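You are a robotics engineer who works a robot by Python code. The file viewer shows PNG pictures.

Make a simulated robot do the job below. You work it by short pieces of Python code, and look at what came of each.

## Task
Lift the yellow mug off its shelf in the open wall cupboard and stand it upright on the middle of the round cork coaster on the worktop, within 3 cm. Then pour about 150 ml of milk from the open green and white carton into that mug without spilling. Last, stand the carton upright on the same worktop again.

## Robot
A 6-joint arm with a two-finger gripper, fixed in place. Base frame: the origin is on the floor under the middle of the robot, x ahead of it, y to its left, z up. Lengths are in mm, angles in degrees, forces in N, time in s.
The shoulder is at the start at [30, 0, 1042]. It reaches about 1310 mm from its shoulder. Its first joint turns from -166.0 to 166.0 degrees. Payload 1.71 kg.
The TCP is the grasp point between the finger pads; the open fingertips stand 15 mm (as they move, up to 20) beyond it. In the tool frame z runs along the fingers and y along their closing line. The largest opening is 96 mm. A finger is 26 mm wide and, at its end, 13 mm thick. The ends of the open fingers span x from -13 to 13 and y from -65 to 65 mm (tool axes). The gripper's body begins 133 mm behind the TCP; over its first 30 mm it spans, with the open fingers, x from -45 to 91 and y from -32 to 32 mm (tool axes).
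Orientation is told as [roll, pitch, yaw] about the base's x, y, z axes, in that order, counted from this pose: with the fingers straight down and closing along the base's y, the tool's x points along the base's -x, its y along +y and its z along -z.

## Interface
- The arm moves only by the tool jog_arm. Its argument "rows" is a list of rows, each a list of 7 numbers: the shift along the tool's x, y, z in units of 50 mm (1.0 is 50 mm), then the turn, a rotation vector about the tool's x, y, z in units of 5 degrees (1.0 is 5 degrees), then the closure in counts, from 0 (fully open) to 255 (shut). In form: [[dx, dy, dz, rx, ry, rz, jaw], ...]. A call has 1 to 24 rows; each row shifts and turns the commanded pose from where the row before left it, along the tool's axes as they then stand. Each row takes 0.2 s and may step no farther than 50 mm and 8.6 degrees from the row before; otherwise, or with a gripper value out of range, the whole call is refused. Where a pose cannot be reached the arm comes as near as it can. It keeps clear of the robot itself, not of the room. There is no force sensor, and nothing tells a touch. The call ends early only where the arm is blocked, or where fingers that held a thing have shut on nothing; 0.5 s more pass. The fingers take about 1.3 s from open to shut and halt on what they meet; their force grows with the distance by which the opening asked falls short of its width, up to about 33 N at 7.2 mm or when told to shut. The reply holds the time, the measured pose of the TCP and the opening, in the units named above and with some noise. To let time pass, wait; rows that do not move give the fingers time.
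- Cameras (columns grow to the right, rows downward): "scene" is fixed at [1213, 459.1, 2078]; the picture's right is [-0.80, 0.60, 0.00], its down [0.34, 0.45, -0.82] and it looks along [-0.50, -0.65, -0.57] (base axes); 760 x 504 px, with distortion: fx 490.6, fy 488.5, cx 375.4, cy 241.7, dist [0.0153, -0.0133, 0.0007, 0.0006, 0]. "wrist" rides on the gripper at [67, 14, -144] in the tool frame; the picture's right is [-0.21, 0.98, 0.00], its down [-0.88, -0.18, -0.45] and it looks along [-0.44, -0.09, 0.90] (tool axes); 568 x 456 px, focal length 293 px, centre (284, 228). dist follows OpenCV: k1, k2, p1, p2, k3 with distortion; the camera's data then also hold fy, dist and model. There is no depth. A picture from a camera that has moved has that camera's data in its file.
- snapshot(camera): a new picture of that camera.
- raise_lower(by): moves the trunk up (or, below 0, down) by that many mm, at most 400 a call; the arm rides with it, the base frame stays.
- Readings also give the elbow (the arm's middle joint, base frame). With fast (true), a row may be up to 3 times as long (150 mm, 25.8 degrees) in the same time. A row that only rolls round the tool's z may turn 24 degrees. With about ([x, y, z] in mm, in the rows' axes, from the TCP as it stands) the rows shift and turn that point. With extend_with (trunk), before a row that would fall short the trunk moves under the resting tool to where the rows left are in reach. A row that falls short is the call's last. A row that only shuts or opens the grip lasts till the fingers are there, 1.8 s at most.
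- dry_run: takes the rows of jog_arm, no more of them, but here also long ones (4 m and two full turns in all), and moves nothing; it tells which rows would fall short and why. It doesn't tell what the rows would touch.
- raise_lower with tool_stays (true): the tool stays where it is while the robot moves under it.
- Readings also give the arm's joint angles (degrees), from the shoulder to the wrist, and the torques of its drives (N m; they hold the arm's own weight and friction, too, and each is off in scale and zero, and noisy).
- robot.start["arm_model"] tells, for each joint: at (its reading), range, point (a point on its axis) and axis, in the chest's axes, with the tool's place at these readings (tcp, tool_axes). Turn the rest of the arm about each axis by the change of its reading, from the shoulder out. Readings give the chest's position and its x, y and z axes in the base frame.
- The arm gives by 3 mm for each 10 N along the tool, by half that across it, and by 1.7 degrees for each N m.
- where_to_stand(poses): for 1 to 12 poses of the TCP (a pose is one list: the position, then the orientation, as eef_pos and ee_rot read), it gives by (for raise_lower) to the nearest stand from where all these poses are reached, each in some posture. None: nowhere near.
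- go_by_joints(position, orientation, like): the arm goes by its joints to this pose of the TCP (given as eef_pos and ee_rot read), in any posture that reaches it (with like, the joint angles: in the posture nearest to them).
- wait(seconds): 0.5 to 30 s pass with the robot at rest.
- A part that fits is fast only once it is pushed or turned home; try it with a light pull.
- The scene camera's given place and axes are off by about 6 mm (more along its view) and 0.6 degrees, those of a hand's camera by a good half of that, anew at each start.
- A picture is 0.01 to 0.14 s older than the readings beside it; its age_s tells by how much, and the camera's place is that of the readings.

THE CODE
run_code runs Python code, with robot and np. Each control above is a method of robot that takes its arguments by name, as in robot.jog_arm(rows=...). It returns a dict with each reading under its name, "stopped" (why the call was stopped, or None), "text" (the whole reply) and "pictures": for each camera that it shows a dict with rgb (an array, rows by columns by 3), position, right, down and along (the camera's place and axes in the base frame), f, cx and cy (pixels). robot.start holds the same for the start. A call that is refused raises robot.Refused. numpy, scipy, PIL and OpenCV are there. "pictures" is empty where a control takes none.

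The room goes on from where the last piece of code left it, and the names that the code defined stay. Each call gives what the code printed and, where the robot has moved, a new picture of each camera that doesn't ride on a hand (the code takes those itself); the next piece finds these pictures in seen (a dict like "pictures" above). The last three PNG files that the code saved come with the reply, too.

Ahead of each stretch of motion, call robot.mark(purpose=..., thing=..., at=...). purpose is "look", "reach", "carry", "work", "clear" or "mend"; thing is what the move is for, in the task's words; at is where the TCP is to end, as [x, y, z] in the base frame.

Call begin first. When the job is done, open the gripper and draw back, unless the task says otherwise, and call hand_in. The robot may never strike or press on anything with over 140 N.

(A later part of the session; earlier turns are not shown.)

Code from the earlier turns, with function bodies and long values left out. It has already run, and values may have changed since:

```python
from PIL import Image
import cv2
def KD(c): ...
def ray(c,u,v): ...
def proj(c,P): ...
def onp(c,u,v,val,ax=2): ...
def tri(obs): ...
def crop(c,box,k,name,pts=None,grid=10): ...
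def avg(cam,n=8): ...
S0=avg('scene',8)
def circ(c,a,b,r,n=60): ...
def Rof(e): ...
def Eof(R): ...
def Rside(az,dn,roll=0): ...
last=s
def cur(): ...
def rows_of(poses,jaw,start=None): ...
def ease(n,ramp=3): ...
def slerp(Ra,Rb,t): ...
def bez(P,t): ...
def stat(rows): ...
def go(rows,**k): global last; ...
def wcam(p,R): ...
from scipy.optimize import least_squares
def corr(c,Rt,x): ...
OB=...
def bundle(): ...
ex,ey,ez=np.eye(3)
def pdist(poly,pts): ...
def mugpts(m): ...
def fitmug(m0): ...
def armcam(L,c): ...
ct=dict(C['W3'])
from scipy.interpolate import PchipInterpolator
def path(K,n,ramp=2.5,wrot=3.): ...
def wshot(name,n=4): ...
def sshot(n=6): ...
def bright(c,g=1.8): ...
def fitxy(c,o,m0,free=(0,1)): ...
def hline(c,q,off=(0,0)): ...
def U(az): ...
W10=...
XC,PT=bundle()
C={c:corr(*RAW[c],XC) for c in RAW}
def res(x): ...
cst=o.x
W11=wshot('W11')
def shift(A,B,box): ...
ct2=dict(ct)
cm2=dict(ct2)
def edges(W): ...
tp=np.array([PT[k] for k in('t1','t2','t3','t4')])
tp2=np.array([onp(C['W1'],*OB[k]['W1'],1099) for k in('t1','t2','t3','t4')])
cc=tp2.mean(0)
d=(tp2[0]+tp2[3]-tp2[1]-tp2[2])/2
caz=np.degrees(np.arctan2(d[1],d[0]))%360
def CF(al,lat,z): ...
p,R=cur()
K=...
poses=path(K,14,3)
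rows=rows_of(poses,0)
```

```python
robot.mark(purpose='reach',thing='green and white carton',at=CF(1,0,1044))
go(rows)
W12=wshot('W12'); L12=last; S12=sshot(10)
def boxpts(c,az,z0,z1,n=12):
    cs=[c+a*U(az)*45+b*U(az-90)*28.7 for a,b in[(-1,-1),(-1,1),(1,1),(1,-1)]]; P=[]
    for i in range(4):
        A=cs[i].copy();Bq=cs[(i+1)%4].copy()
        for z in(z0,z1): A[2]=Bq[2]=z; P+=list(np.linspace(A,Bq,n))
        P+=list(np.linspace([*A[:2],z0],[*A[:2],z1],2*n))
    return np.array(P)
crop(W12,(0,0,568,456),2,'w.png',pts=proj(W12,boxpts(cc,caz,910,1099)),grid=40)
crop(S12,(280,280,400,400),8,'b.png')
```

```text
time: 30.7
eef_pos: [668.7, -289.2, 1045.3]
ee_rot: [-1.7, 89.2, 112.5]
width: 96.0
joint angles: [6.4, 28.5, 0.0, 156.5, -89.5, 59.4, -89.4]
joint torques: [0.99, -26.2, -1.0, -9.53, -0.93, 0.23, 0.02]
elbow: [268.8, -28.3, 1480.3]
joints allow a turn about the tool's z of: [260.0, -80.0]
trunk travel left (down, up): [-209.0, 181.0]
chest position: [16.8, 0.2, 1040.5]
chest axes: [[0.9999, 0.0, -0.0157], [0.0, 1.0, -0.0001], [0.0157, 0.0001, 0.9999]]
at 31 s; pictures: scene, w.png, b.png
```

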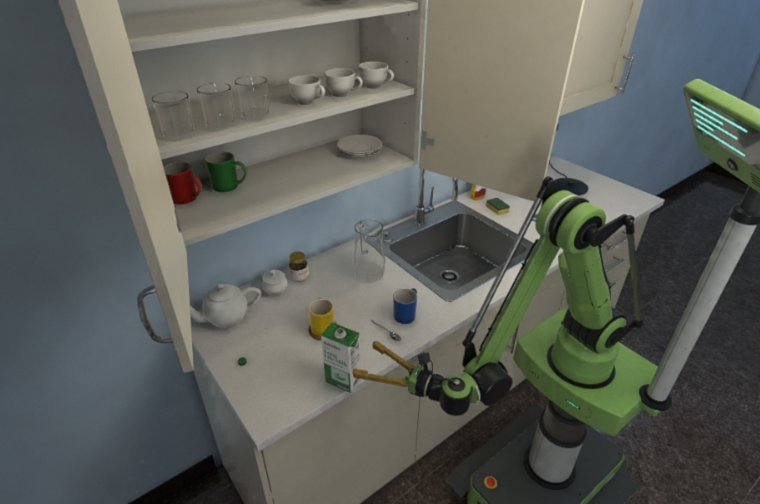

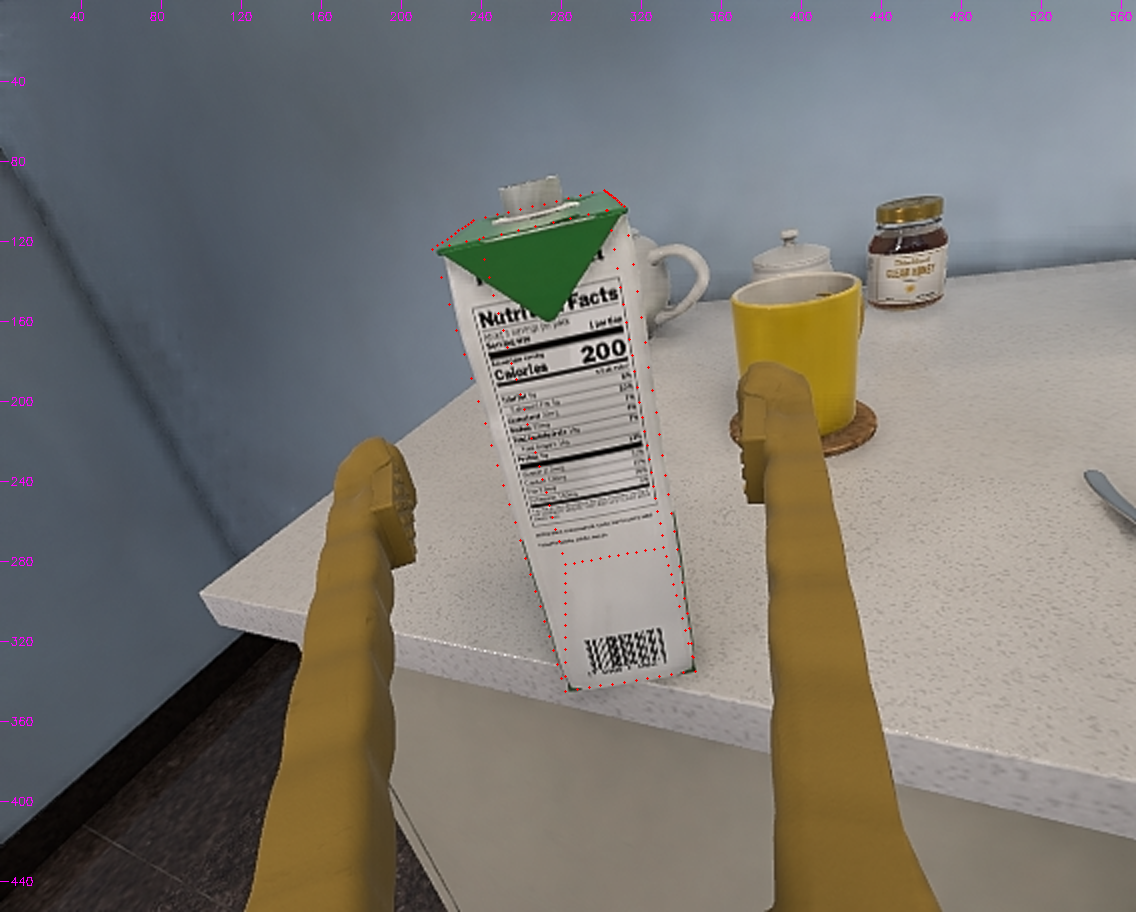

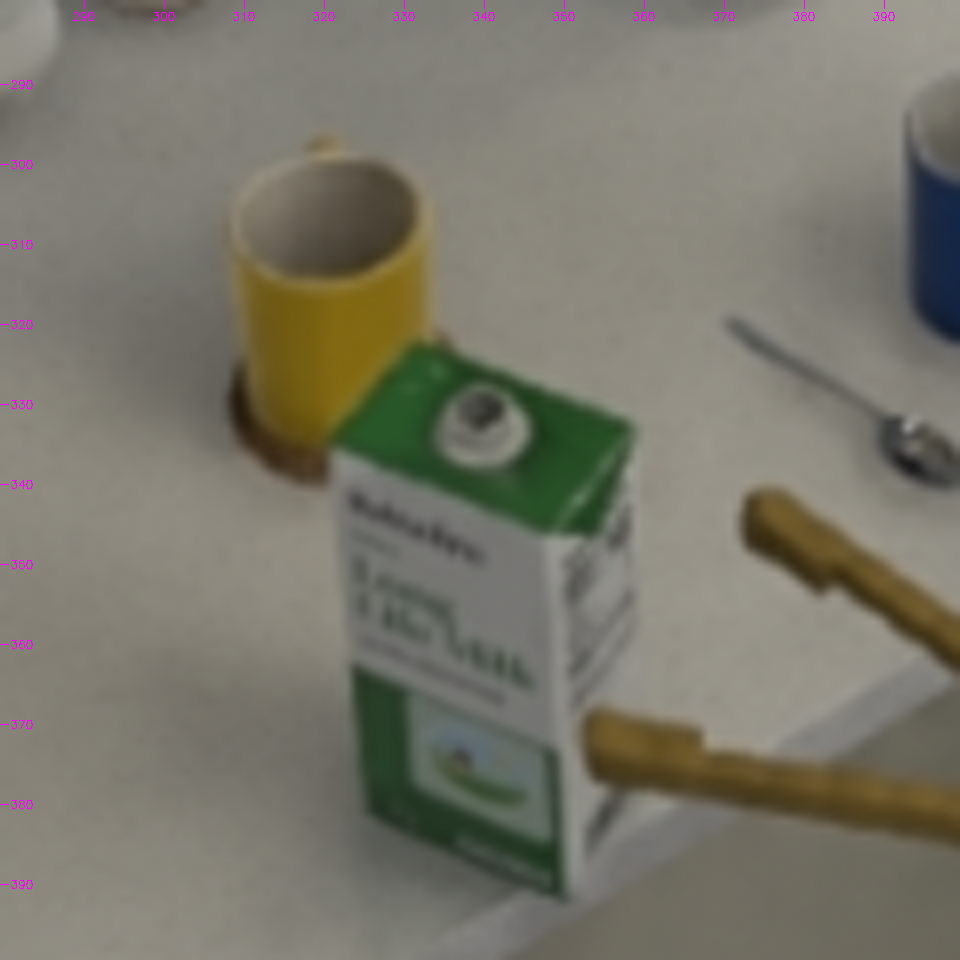

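```python
crop(W12,(205,75,325,170),9,'a.png',pts=proj(W12,np.vstack([circ([*cc[:2],1111],ex,ey,11.5),circ([*cc[:2],1099],ex,ey,16.5)])))
m=[638,-576,916,1009,38.2]; a,b=mugpts(m)
crop(W12,(350,120,450,235),9,'b.png',pts=proj(W12,np.vstack([a,b])))
crop(bright(C['W1'],1.3),(325,65,385,140),14,'c.png')
m11=fitxy(C['W11'],dict(rim=[(178.3,186),(190,203),(222,207.5),(280,198),(335,172),(357.5,147),(340,131.3),(305,126.7),(250,136),(200,159.5)],sil=[(191.5,218),(220,278),(243,324),(265,346.3),(297,352.3),(335,341.5),(358,320),(363.5,298),(359,190)]),[637,-575,916,1009,38.2],(0,1,2))
for q in [(186.5,184),(348.3,148),(250,141.5),(305,132.5)]:
    P=onp(C['W11'],*q,m11[3]-2); print(P,np.linalg.norm(P[:2]-m11[:2]))
for q in [(178.3,187),(357.5,148)]:
    P=onp(C['W11'],*q,m11[3]-2); print('outer',P,np.linalg.norm(P[:2]-m11[:2]))
```

```text
[ 637.92 -576.24  915.36 1008.36   38.2 ] [-1.19 -3.32 -2.42 -1.29  0.32 -3.4  -0.9  -1.42 -1.42 -0.2  -1.37 -0.33  1.51  1.88  2.17  1.71  0.97  1.77 -1.68]
[ 668.03 -556.15 1006.36] 36.196024651826356
[ 604.39 -589.49 1006.36] 36.0552471761953
[ 662.72 -604.88 1006.36] 37.88480515416211
[ 633.24 -613.28 1006.36] 37.33846571535076
outer [ 670.46 -553.36 1006.36] 39.77914779537406
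outer [ 600.41 -589.06 1006.36] 39.64444982692116
at 31 s; pictures: a.png, b.png, c.png
```

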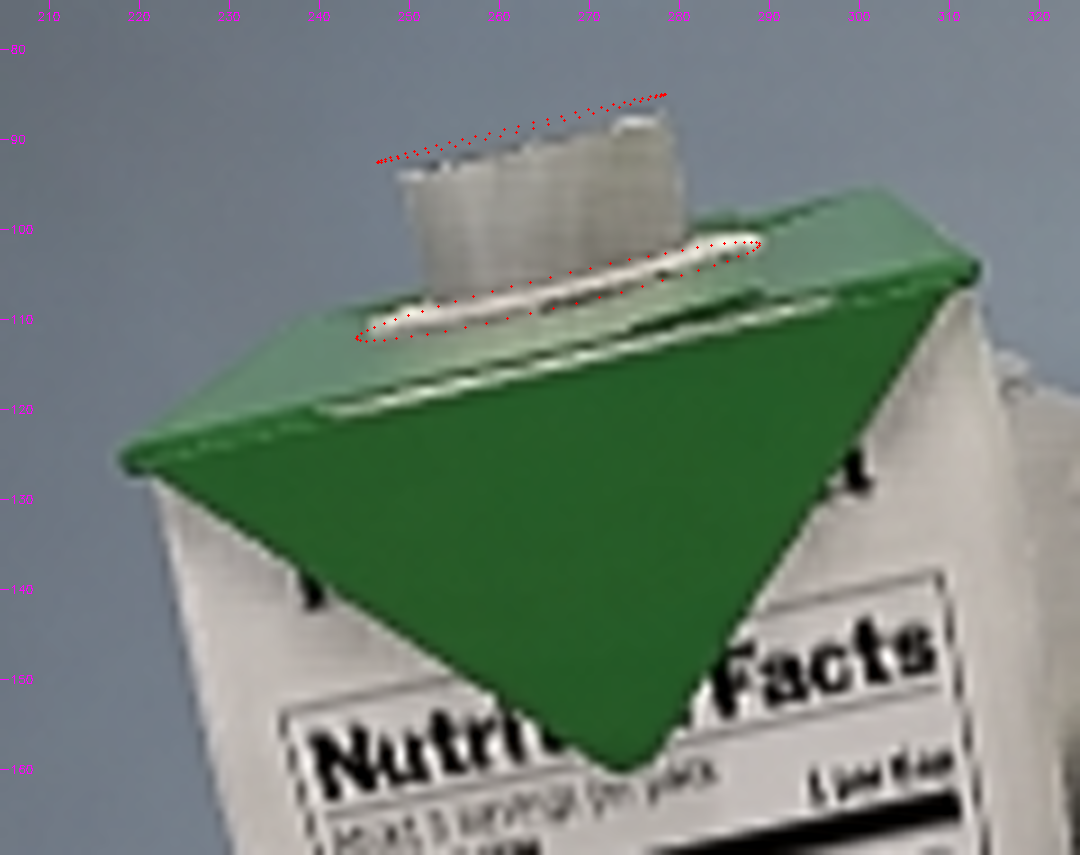

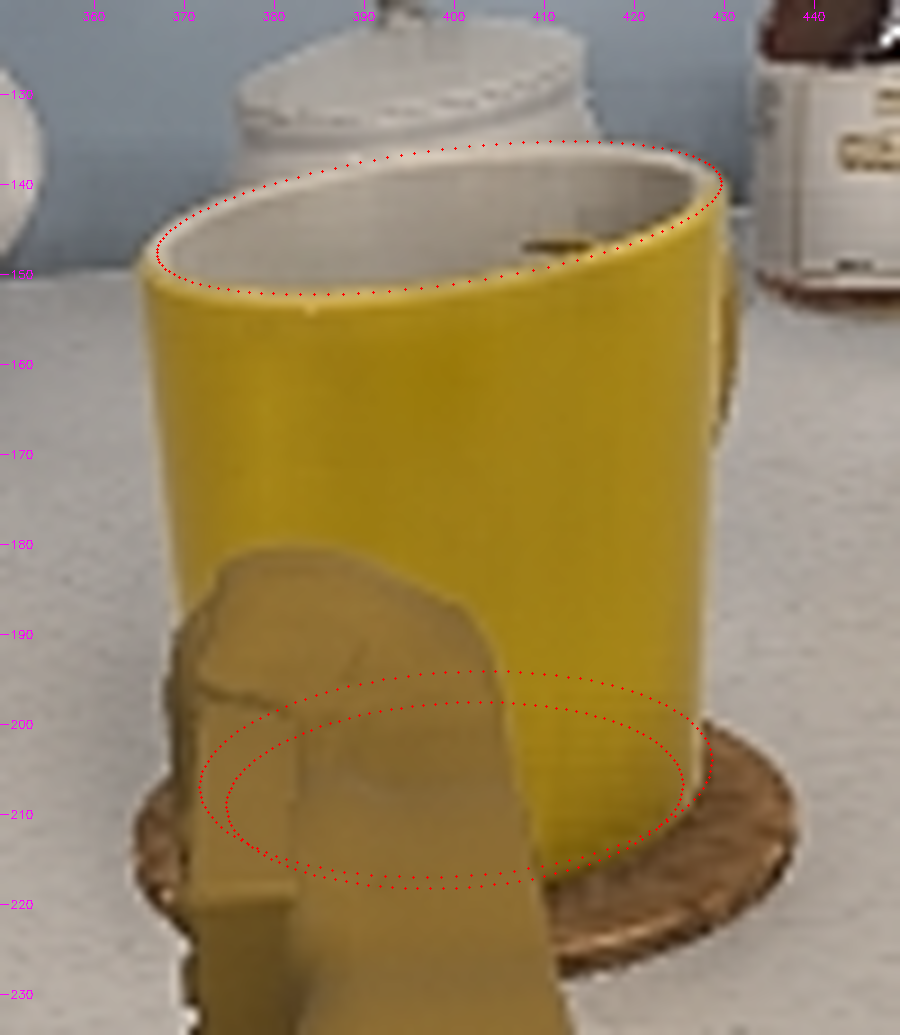

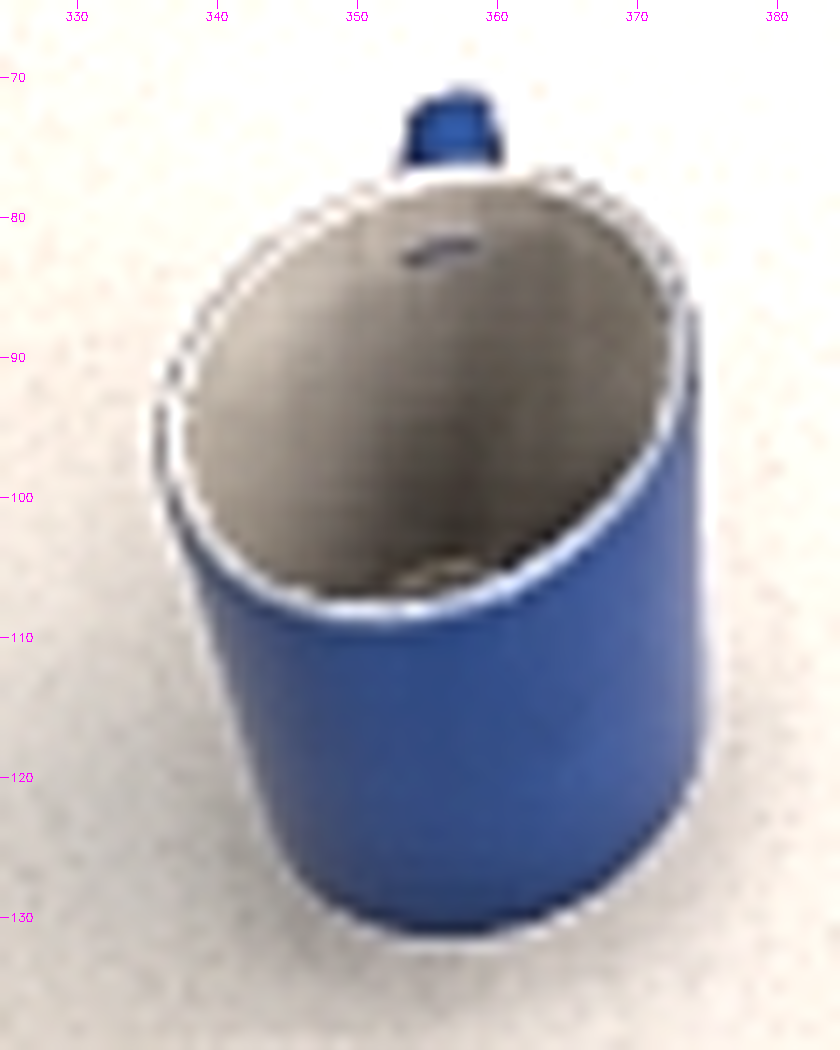

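```python
bm=tri([(C['W1'],355,92.6),(C['S'],404.3,295.6)])[0]; print('blue rim',bm)
o,d=ray(C['W1'],356,104)
for z in range(912,932,3):
    q=o+d*(z-o[2])/d[2]; print(z,round(np.linalg.norm(q[:2]-bm[:2]),1),end='; ')
print()
p,R=cur(); Gc=np.array(CF(1,0,1043)); Rc=Rside(caz,1)
robot.mark(purpose='reach',thing='green and white carton',at=Gc.tolist())
go(rows_of([(p+(Gc-p)*t,slerp(R,Rc,t)) for t in ease(6,2.5)],0)+[[0,0,0,0,0,0,255]]); print(Gc)
W13=wshot('W13'); L13=last
crop(W13,(100,0,500,456),2,'a.png',pts=proj(W13,boxpts(cc,caz,910,1099)),grid=40)
```

```text
blue rim [ 386.57 -460.75 1000.37]
912 37.4; 915 35.2; 918 33.0; 921 30.8; 924 28.6; 927 26.4; 930 24.2; 
time: 33.6
eef_pos: [703.6, -366.6, 1043.3]
ee_rot: [-9.6, 88.7, 105.0]
width: 67.1
joint angles: [13.9, 31.3, 0.0, 152.8, -88.9, 51.4, -89.7]
joint torques: [1.27, -27.5, -1.66, -10.84, -0.74, 0.05, -0.05]
elbow: [281.6, -61.8, 1468.3]
joints allow a turn about the tool's z of: [260.0, -80.0]
trunk travel left (down, up): [-209.0, 181.0]
chest position: [16.7, 0.2, 1040.5]
chest axes: [[0.9999, 0.0, -0.0156], [0.0, 1.0, -0.0001], [0.0156, 0.0001, 0.9999]]
[ 704.75 -367.   1043.  ]
at 34 s; pictures: scene, a.png
```

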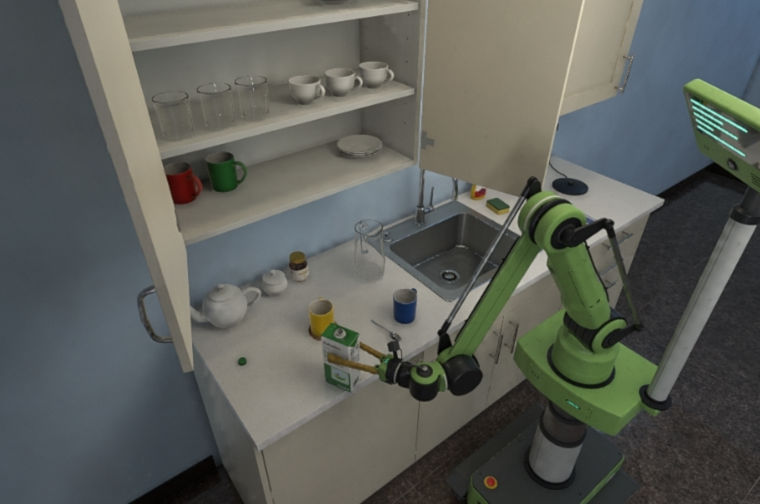

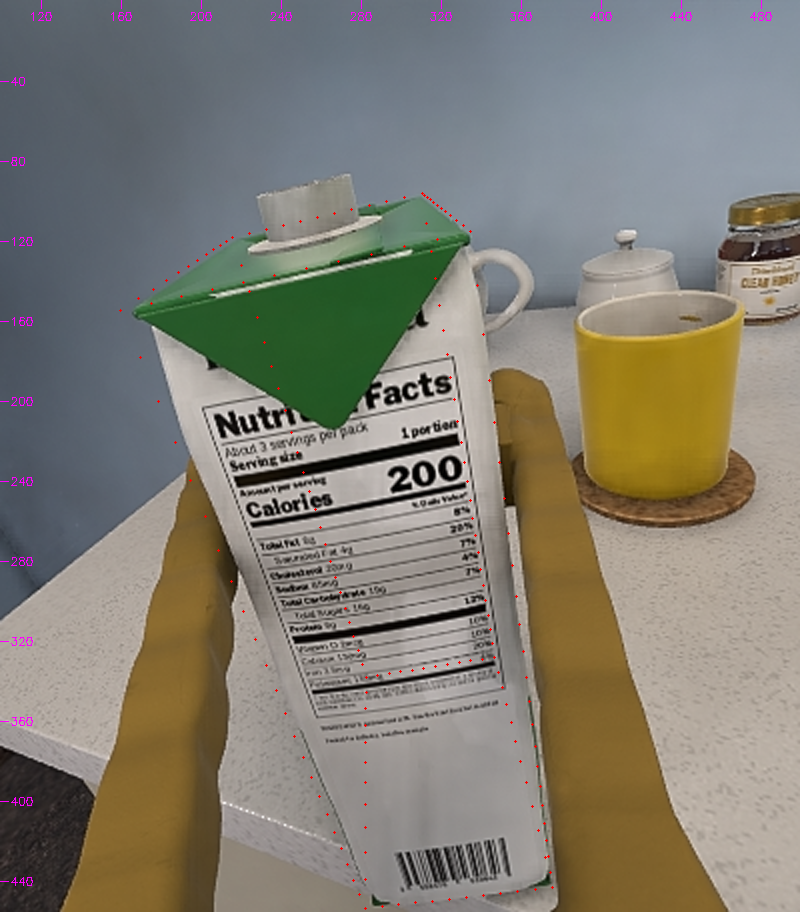

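```python
p,R=cur(); Pc0,Rc0=p.copy(),R.copy()
robot.mark(purpose='carry',thing='green and white carton',at=[725,-585,1075])
go(rows_of([(p+[0,0,13*t],R) for t in ease(4,2)],255))
W14=wshot('W14'); L14=last
print([shift(W13,W14,bx) for bx in [(220,82,295,128),(285,220,335,250),(295,415,360,445)]])
crop(W14,(100,0,500,456),2,'a.png',pts=proj(W13,boxpts(cc,caz,910,1099)),grid=40)
r=robot.snapshot(camera='scene'); print({k:v for k,v in r.items() if k!='pictures'})
```

```text
time: 34.7
eef_pos: [704.6, -365.4, 1056.3]
ee_rot: [-6.4, 88.8, 108.1]
width: 67.1
joint angles: [14.0, 29.8, 0.0, 151.3, -88.9, 51.4, -89.7]
joint torques: [0.17, -28.91, -1.51, -11.84, -1.95, 0.13, 0.1]
elbow: [270.1, -59.9, 1474.4]
joints allow a turn about the tool's z of: [260.0, -80.0]
trunk travel left (down, up): [-209.0, 181.0]
chest position: [17.0, -0.1, 1040.5]
chest axes: [[0.9999, 0.0, -0.0159], [0.0, 1.0, 0.0002], [0.0159, -0.0002, 0.9999]]
[(array([0., 0.]), 1.0), (array([0., 0.]), 1.0), (array([0., 0.]), 1.0)]
{'stopped': None, 'text': 'taken', 'taken': ''}
at 35 s; pictures: scene, a.png
```

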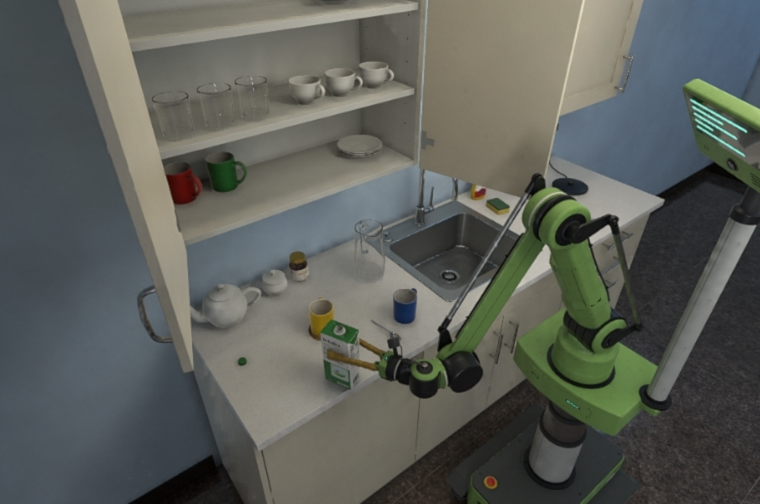

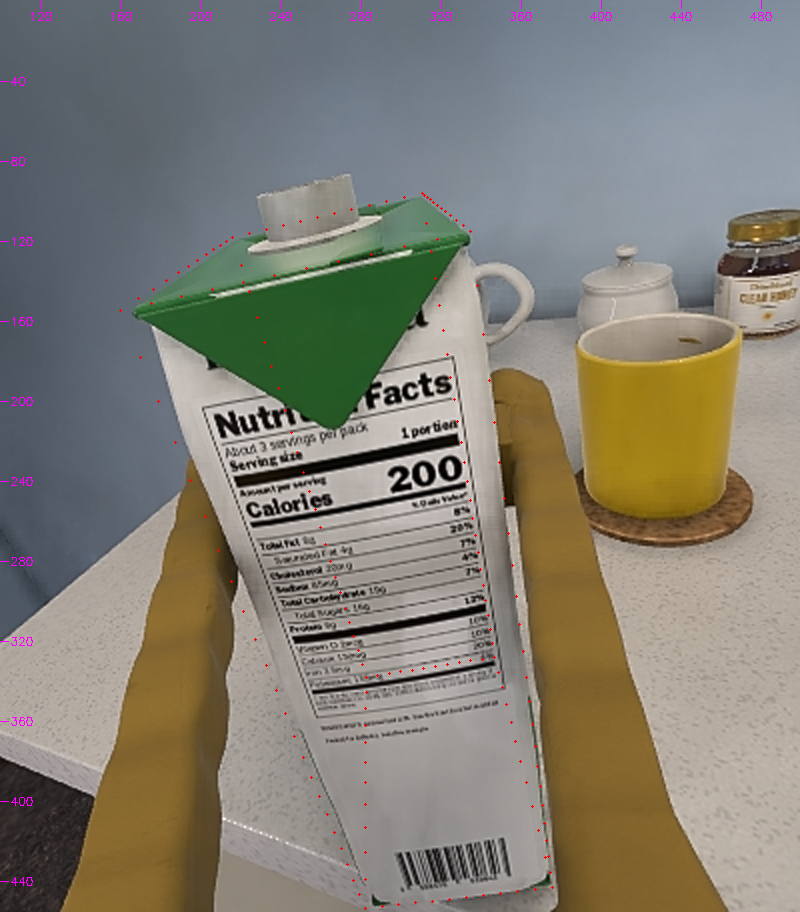

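```python
def toolcam(c,L):
    p=np.array(L['eef_pos']);R=Rof(L['ee_rot']); c=dict(c); c['position']=R.T@(c['position']-p)
    for k in('right','down','along'): c[k]=R.T@c[k]
    return c
print(toolcam(W13,L13)['position'],toolcam(W14,L14)['position'])
print('spout',onp(toolcam(W14,L14),251.5,91.3,1,2),onp(ct2,251.5,91.3,1,2),Rc0.T@(np.array([*cc[:2],1109.5])-Pc0))
def rimfit(obs):
    def res(x): return np.concatenate([pdist(proj(c,np.vstack([circ([x[0],x[1],x[2]-2],ex,ey,x[3],120),circ(x[:3],ex,ey,x[3]-2,120)])),q) for c,q in obs])
    o=least_squares(res,np.array([638,-576,1009,39.8]),diff_step=1e-4); print(o.x,o.fun); return o.x
MR=rimfit([(W12,[(365,148.5),(384,154),(412,150),(430.5,140),(412,135.3),(385,139)]),(W13,[(386.8,161),(410,169),(450,166),(472,154),(445,144),(410,148)]),(S12,[(308.2,307),(320,315.6),(333.6,306.5),(322,298.2)])])
gx,gy=np.meshgrid(np.arange(.25,187,.5),np.arange(-28.1,28.2,.2))
def Vret(th,h=0):
    t=np.radians(th); z=gx*np.cos(t)-gy*np.sin(t); zl=198.5*np.cos(t)-9.3*np.sin(t)+h
    return (z<zl).sum()*.1*89/1000
print({th:round(Vret(th)) for th in (60,70,74,76,78,80,82,84,86,88,90,92,94,96)})
MC=np.array([MR[0],MR[1],0]); ZR=MR[2]; PAZ=255; LIP=np.array([66,9.3,0.5])
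CB=np.array([[x,y,z] for x in np.linspace(-133,56,40) for y in(-29,29) for z in np.linspace(-45,45,11)])
def pourpose(th,d,dz):
    R=Rside(PAZ,0,th); L=MC-d*U(PAZ-90)+[0,0,ZR+dz]; return L-R@LIP,R
def clear(p,R):
    P=p+CB@R.T; r=np.linalg.norm(P[:,:2]-MC[:2],axis=1)-40; z=P[:,2]-ZR
    return round(np.min(np.where((r>0)|(z>0),np.hypot(np.maximum(r,0),np.maximum(z,0)),np.maximum(r,z))),1),round(P[:,2].min()-910)
for th,d,dz in[(20,85,112),(40,52,84),(58,27,56),(70,18,40),(76,16,34),(80,16,31),(85,16,28),(90,16,27),(95,16,27)]:
    p,R=pourpose(th,d,dz); print(th,p,clear(p,R))
```

```text
[  66.8    13.72 -142.75] [  66.72   14.97 -141.6 ]
spout [65.99  0.42  1.  ] [66.18 -1.08  1.  ] [66.18 -1.13 -1.64]
[ 638.69 -576.48 1009.57   39.68] [-0.49 -0.3   0.19 -0.3   0.4   0.84 -0.05  0.87  0.33  0.06 -0.    0.49 -0.02 -0.18 -0.44 -0.22]
{60: 865, 70: 803, 74: 757, 76: 725, 78: 681, 80: 623, 82: 560, 84: 498, 86: 437, 88: 376, 90: 313, 92: 254, 94: 192, 96: 133}
20 [ 751.17 -606.1  1062.73] (np.float64(60.9), 18)
40 [ 736.91 -602.28 1048.99] (np.float64(43.5), 18)
58 [ 723.73 -598.75 1038.48] (np.float64(21.0), 33)
70 [ 719.19 -597.53 1035.73] (np.float64(10.4), 53)
76 [ 718.31 -597.29 1036.63] (np.float64(7.8), 66)
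80 [ 718.62 -597.38 1038.27] (np.float64(6.7), 77)
85 [ 718.57 -597.36 1041.08] (np.float64(6.2), 91)
90 [ 718.03 -597.22 1045.87] (np.float64(7.3), 107)
95 [ 717.   -596.94 1051.59] (np.float64(8.2), 108)
at 35 s; pictures: none, as the robot has not moved
```

```python
TH=[20,40,58,70,76,80,85,90,100]
fd=PchipInterpolator(TH,[85,52,27,18,16,16,16,16,16]); fz=PchipInterpolator(TH,[118,88,58,41,35,32,29,28,28])
def PP(th): return pourpose(th,float(fd(th)),float(fz(th)))
p,R=cur()
K=[[*p,caz,1,0],[722,-420,1070,287,1,0],[748,-520,1074,268,0.5,6],[748,-585,1064,257,0,25],[*PP(45)[0],PAZ,0,45],[*PP(58)[0],PAZ,0,58],[*PP(68)[0],PAZ,0,68]]
poses=path(K,22,5); rows=rows_of(poses,255); print(stat(rows),[clear(*q) for q in poses][::2])
d=robot.dry_run(rows=rows+rows_of([PP(100)],255,poses[-1]))['text']; print(d)
if d.startswith('every'):
    robot.mark(purpose='carry',thing='green and white carton',at=PP(68)[0].tolist())
    go(rows); print(PP(68)[0],Eof(PP(68)[1]))
    W15=wshot('W15',2); L15=last; S15=sshot(3)
    print([shift(W13,W15,bx) for bx in [(220,82,295,128),(285,220,335,250),(295,415,360,445)]])
    Image.fromarray(np.rot90(W15['rgb'],-1)).resize((912,1136),Image.LANCZOS).save('w.png')
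    crop(bright(S15,1.4),(290,280,350,345),14,'b.png')
```

```text
(22, np.float64(21.771568801153627), np.float64(7.563270325148488)) [(np.float64(126.9), 13), (np.float64(112.6), 19), (np.float64(86.2), 26), (np.float64(62.2), 28), (np.float64(49.6), 29), (np.float64(45.7), 27), (np.float64(53.1), 22), (np.float64(53.2), 21), (np.float64(36.2), 26), (np.float64(20.1), 38), (np.float64(13.7), 49)]
every row is in reach
time: 39.5
eef_pos: [720.5, -598.8, 1036.2]
ee_rot: [-90.3, 22.0, -14.9]
width: 67.1
joint angles: [25.7, 50.0, 0.0, 133.1, -90.1, 79.0, -21.1]
joint torques: [-0.35, -41.96, -1.02, -16.79, -2.52, 0.32, 0.29]
elbow: [372.7, -166.6, 1362.0]
joints allow a turn about the tool's z of: [190.0, -150.0]
trunk travel left (down, up): [-209.0, 181.0]
chest position: [17.3, -0.2, 1040.5]
chest axes: [[0.9999, 0.0, -0.0162], [0.0, 1.0, 0.0003], [0.0162, -0.0003, 0.9999]]
[ 719.66 -597.66 1036.9 ] [-90.  22. -15.]
[(array([0., 0.]), 0.49), (array([0., 0.]), 1.0), (array([0., 0.]), 0.98)]
at 39 s; pictures: scene, w.png, b.png
```

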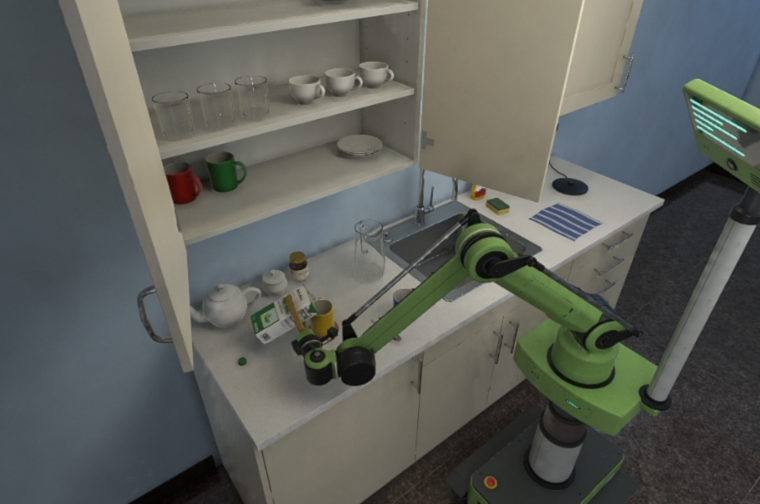

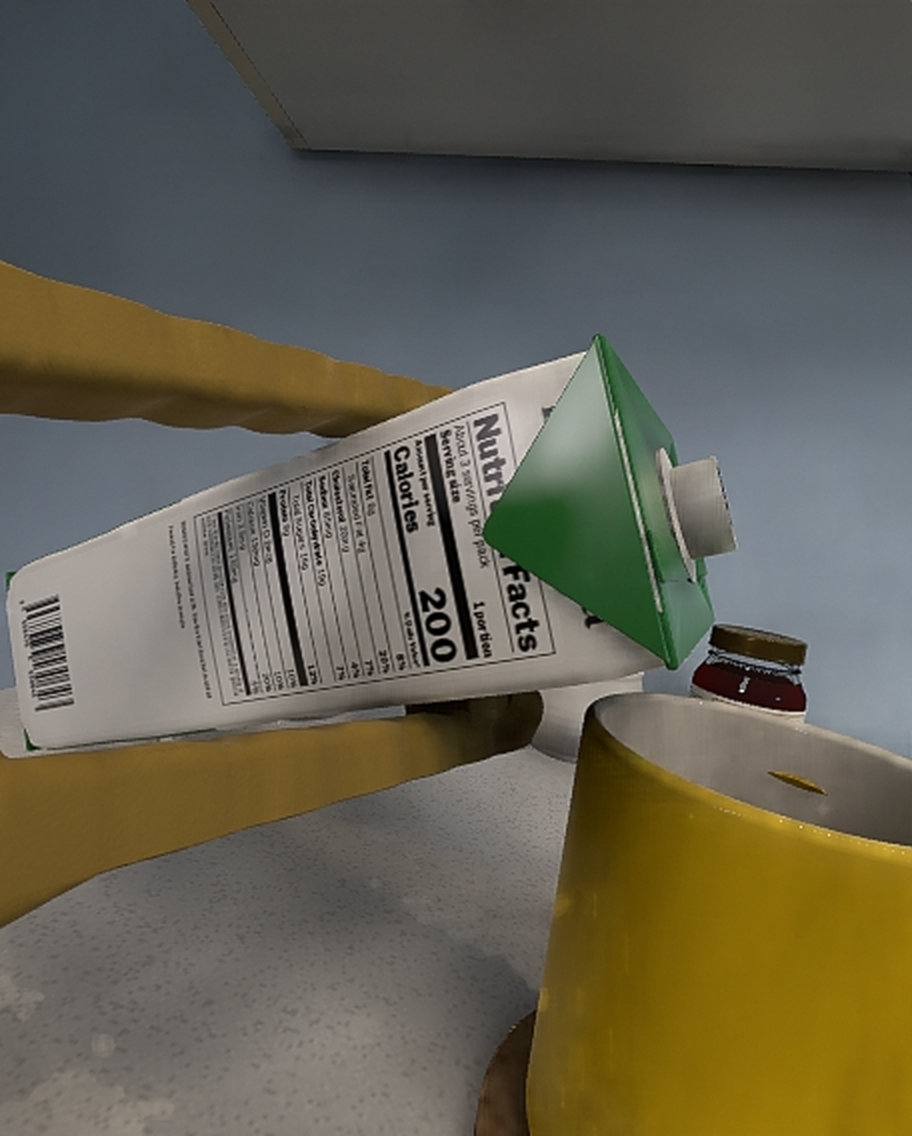

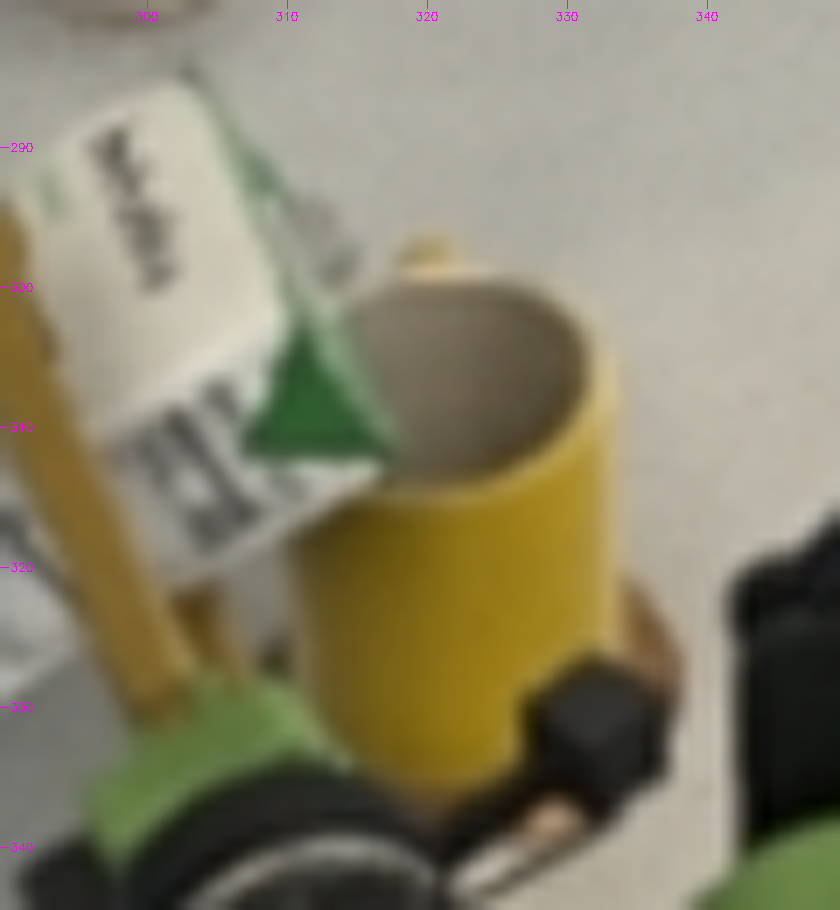

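```python
import time
def stream(W):
    a=W['rgb'][45:97,283:297].astype(float); q=(a[...,2]-a[...,0])/(a.sum(2)/3+1)
    return float((q<0.13).sum()/14)
print('idle',stream(W15))
def tilt_of(L): return float(np.degrees(np.arccos(Rof(L['ee_rot'])[2,0])))
thc=68.; LOG=[]
def tilt(th,n=1):
    global thc,last
    ps=[PP(thc+(th-thc)*t) for t in (ease(n,2) if n>2 else np.arange(1,n+1)/n)]
    last=robot.jog_arm(rows=rows_of(ps,255,PP(thc))); thc=th
    print('t',last['time'],'cmd',th,'meas',round(tilt_of(last),1),'tq',last['joint torques'][4:],last['stopped'])
def snap(cam):
    c=robot.snapshot(camera=cam)['pictures'][cam]; LOG.append((cam,last['time'],thc,c)); return c
robot.mark(purpose='work',thing='pour milk from the carton into the yellow mug',at=PP(88)[0].tolist())
tilt(76.5,6)
while True:
    Wn=snap('wrist'); sv=stream(Wn); print('  stream',sv)
    if sv>0.8 or thc>=89: break
    tilt(thc+1.5,2)
Sn=snap('scene'); Wm=snap('wrist'); print(stream(Wm))
Image.fromarray(np.hstack([np.rot90(W['rgb'][:200,200:460],-1) for W in (Wn,Wm)])).resize((1200,780),Image.LANCZOS).save('w.png')
crop(bright(Sn,1.4),(290,280,350,345),14,'b.png')
```

```text
idle 1.9285714285714286
t 40.9 cmd 76.5 meas 76.5 tq [-2.48, 0.35, 0.08] None
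  stream 1.2142857142857142
1.2857142857142858
at 41 s; pictures: scene, w.png, b.png
```

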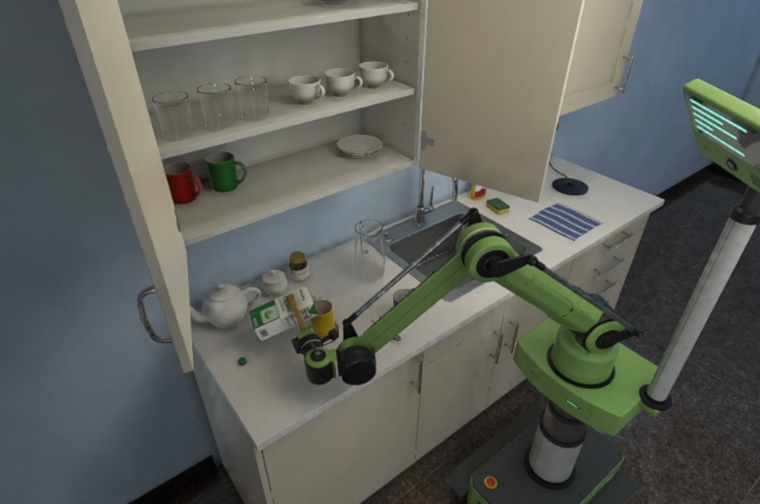

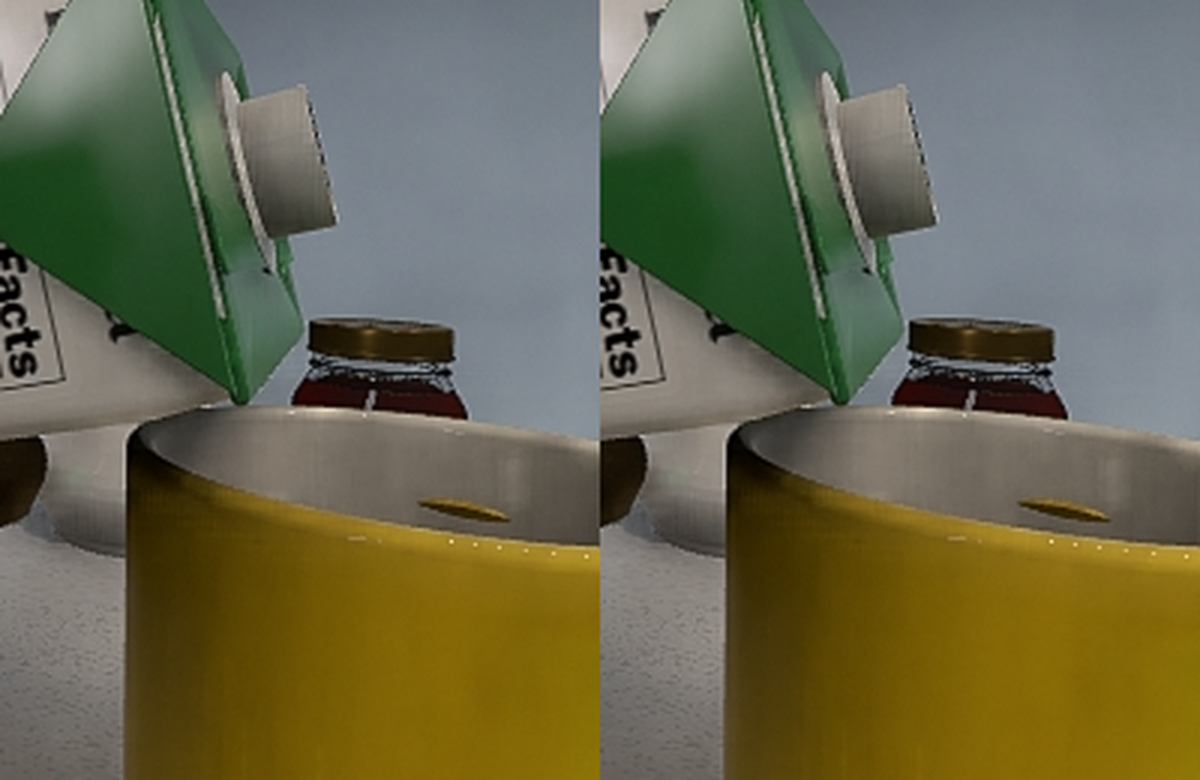

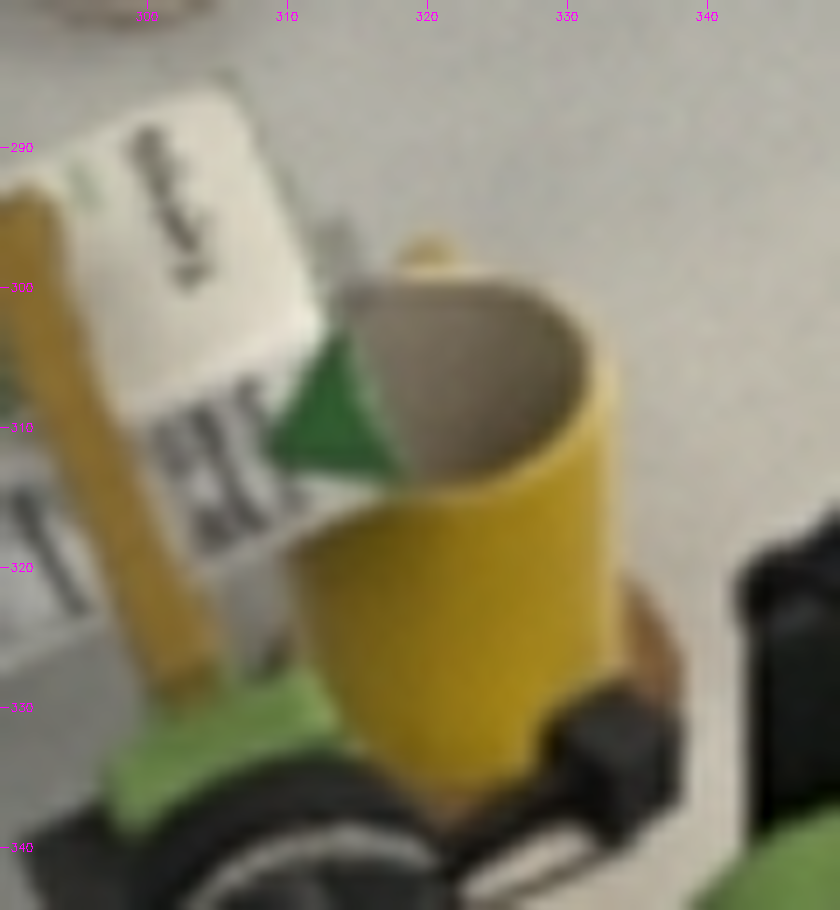

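```python
def stream(W):
    a=cv2.blur(W['rgb'].astype(np.float32),(4,2))[50:99,281:299]; g=a.mean(2); q=(a[...,2]-a[...,0])/(g+1)
    return float(((q<np.median(q)-0.085)|(np.abs(g/np.median(g)-1)>0.16)).sum()/18)
print('idle',[stream(W) for W in (W15,Wn,Wm)])
SE=sshot(6)
assert max(stream(W) for W in (W15,Wn,Wm))<0.3
while True:
    tilt(thc+1.5,2)
    Wn=snap('wrist'); sv=stream(Wn); print('  stream',sv)
    if sv>0.6 or thc>=86.5: break
Sn=snap('scene'); Wm=snap('wrist'); print(stream(Wm))
def show(Ws,Ss):
    im=np.hstack([np.rot90(W['rgb'][:200,200:460],-1) for W in Ws]); Image.fromarray(im).resize((im.shape[1]*5//2,650),Image.LANCZOS).save('w.png')
    im=np.hstack([bright(S,1.5)['rgb'][290:322,304:338] for S in Ss]); Image.fromarray(im).resize((im.shape[1]*12,32*12),Image.BICUBIC).save('b.png')
show([Wn,Wm],[SE,Sn])
```

```text
idle [0.0, 0.0, 0.0]
t 41.8 cmd 78.0 meas 78.0 tq [-2.47, 0.15, 0.32] None
  stream 0.0
t 42.4 cmd 79.5 meas 79.3 tq [-2.36, 0.33, 0.28] None
  stream 0.0
t 43.3 cmd 81.0 meas 80.6 tq [-2.32, 0.18, 0.13] None
  stream 0.0
t 44.6 cmd 82.5 meas 82.2 tq [-2.38, 0.21, 0.06] None
  stream 0.0
t 46.1 cmd 84.0 meas 83.8 tq [-2.5, 0.18, 0.22] None
  stream 0.0
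t 47.4 cmd 85.5 meas 85.7 tq [-2.45, 0.22, 0.14] None
  stream 0.5555555555555556
t 49.1 cmd 87.0 meas 87.0 tq [-2.37, 0.33, 0.29] None
  stream 1.6666666666666667
1.6666666666666667
at 50 s; pictures: scene, w.png, b.png
```

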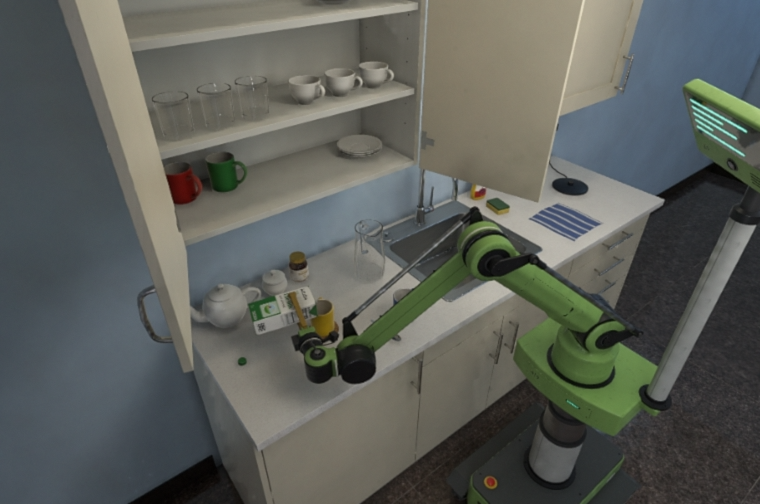

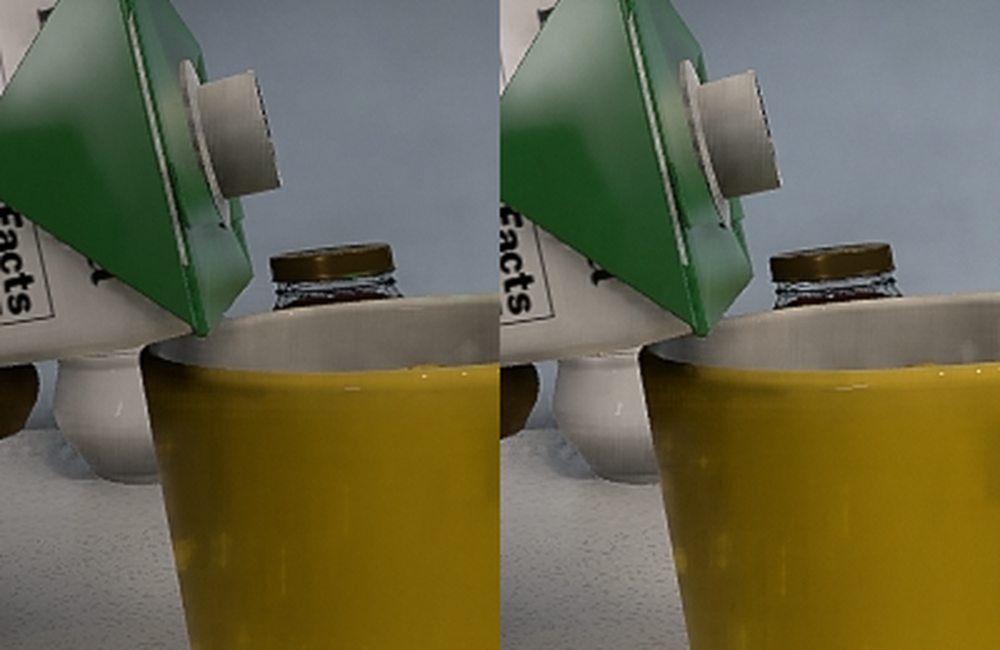

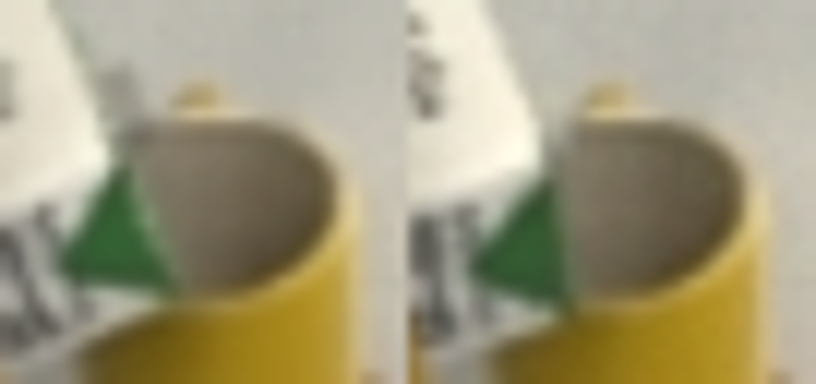

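```python
Wq=snap('wrist'); Sq=sshot(4)
ws=[l[3] for l in LOG if l[0]=='wrist']
show(ws[-6:-3]+[Wq],[SE,Sq])
def stream(W):
    a=cv2.blur(W['rgb'].astype(np.float32),(3,2))[55:99,280:290]; g=a.mean(2); q=(a[...,2]-a[...,0])/(g+1)
    return float(((q<np.median(q)-0.085)|(np.abs(g/np.median(g)-1)>0.16)).sum()/10)
print([stream(W) for W in ws])
```

```text
[0.0, 0.0, 0.0, 0.0, 0.0, 0.0, 0.0, 0.0, 0.0, 0.0, 0.0]
at 50 s; pictures: w.png, b.png
```

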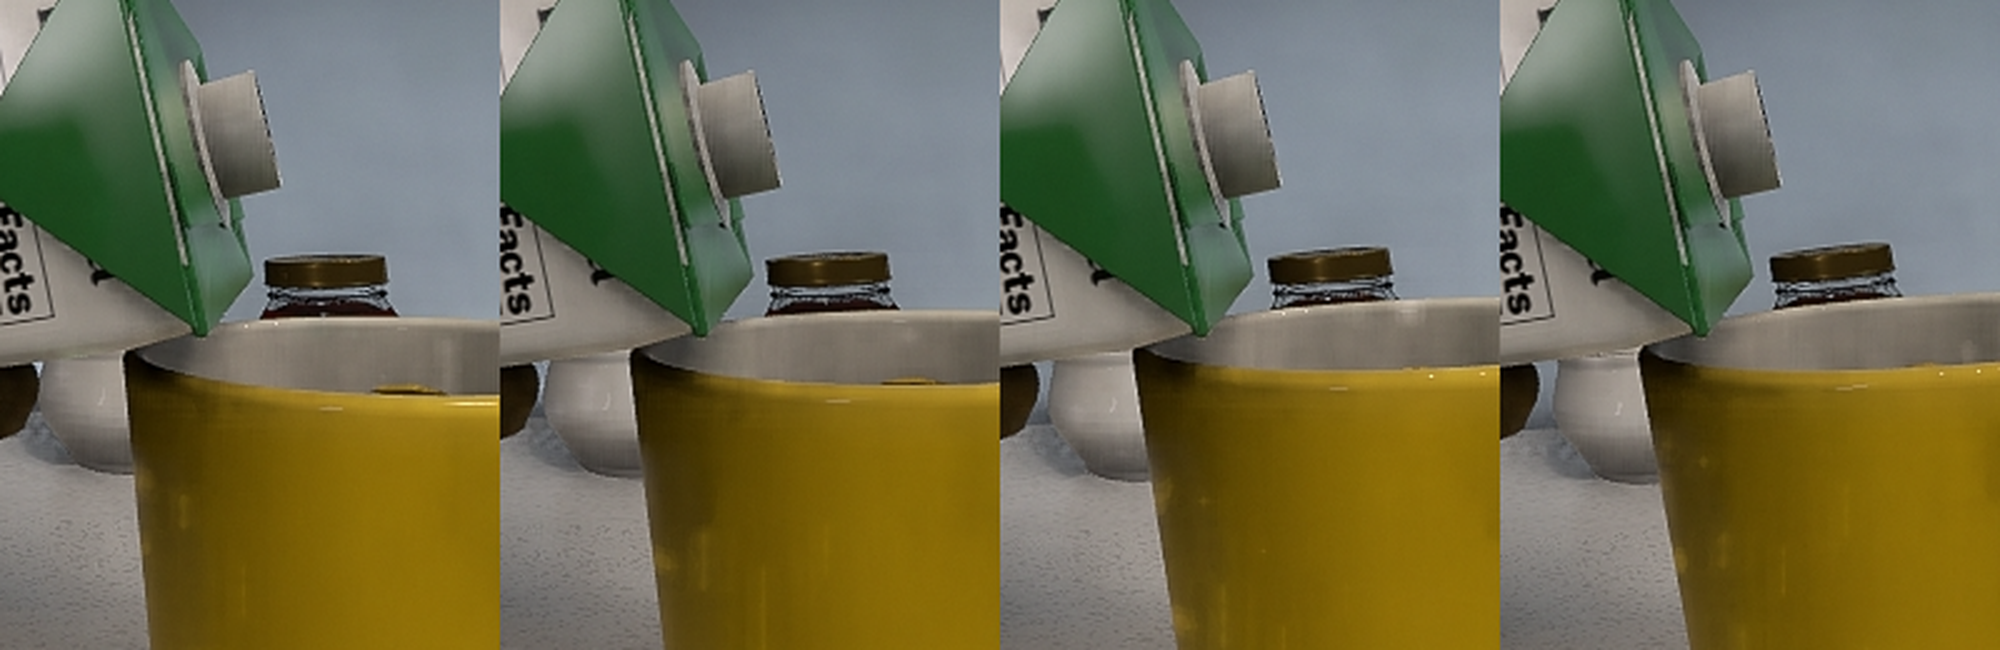

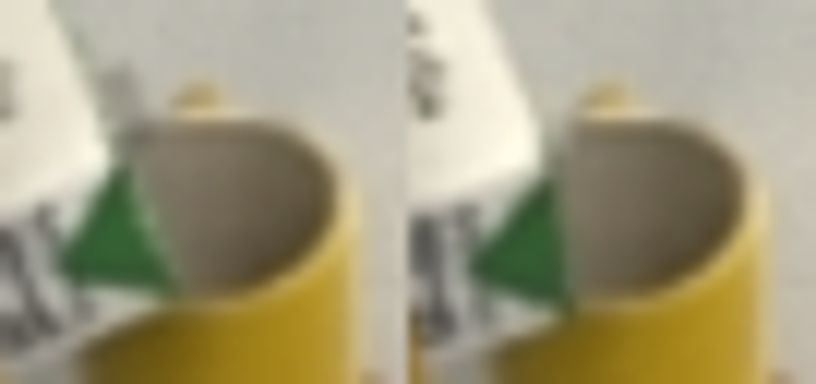

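```python
Ws=[]
while True:
    tilt(thc+1.5,2)
    Wn=snap('wrist'); Ws.append(Wn); sv=stream(Wn); print('  stream',sv)
    if sv>0.6 or thc>=91: break
Sn=snap('scene'); Wm=snap('wrist'); print(stream(Wm))
show(Ws+[Wm],[Sq,Sn])
```

```text
t 50.7 cmd 88.5 meas 88.4 tq [-2.45, 0.28, 0.2] None
  stream 1.2
5.6
at 53 s; pictures: scene, w.png, b.png
```

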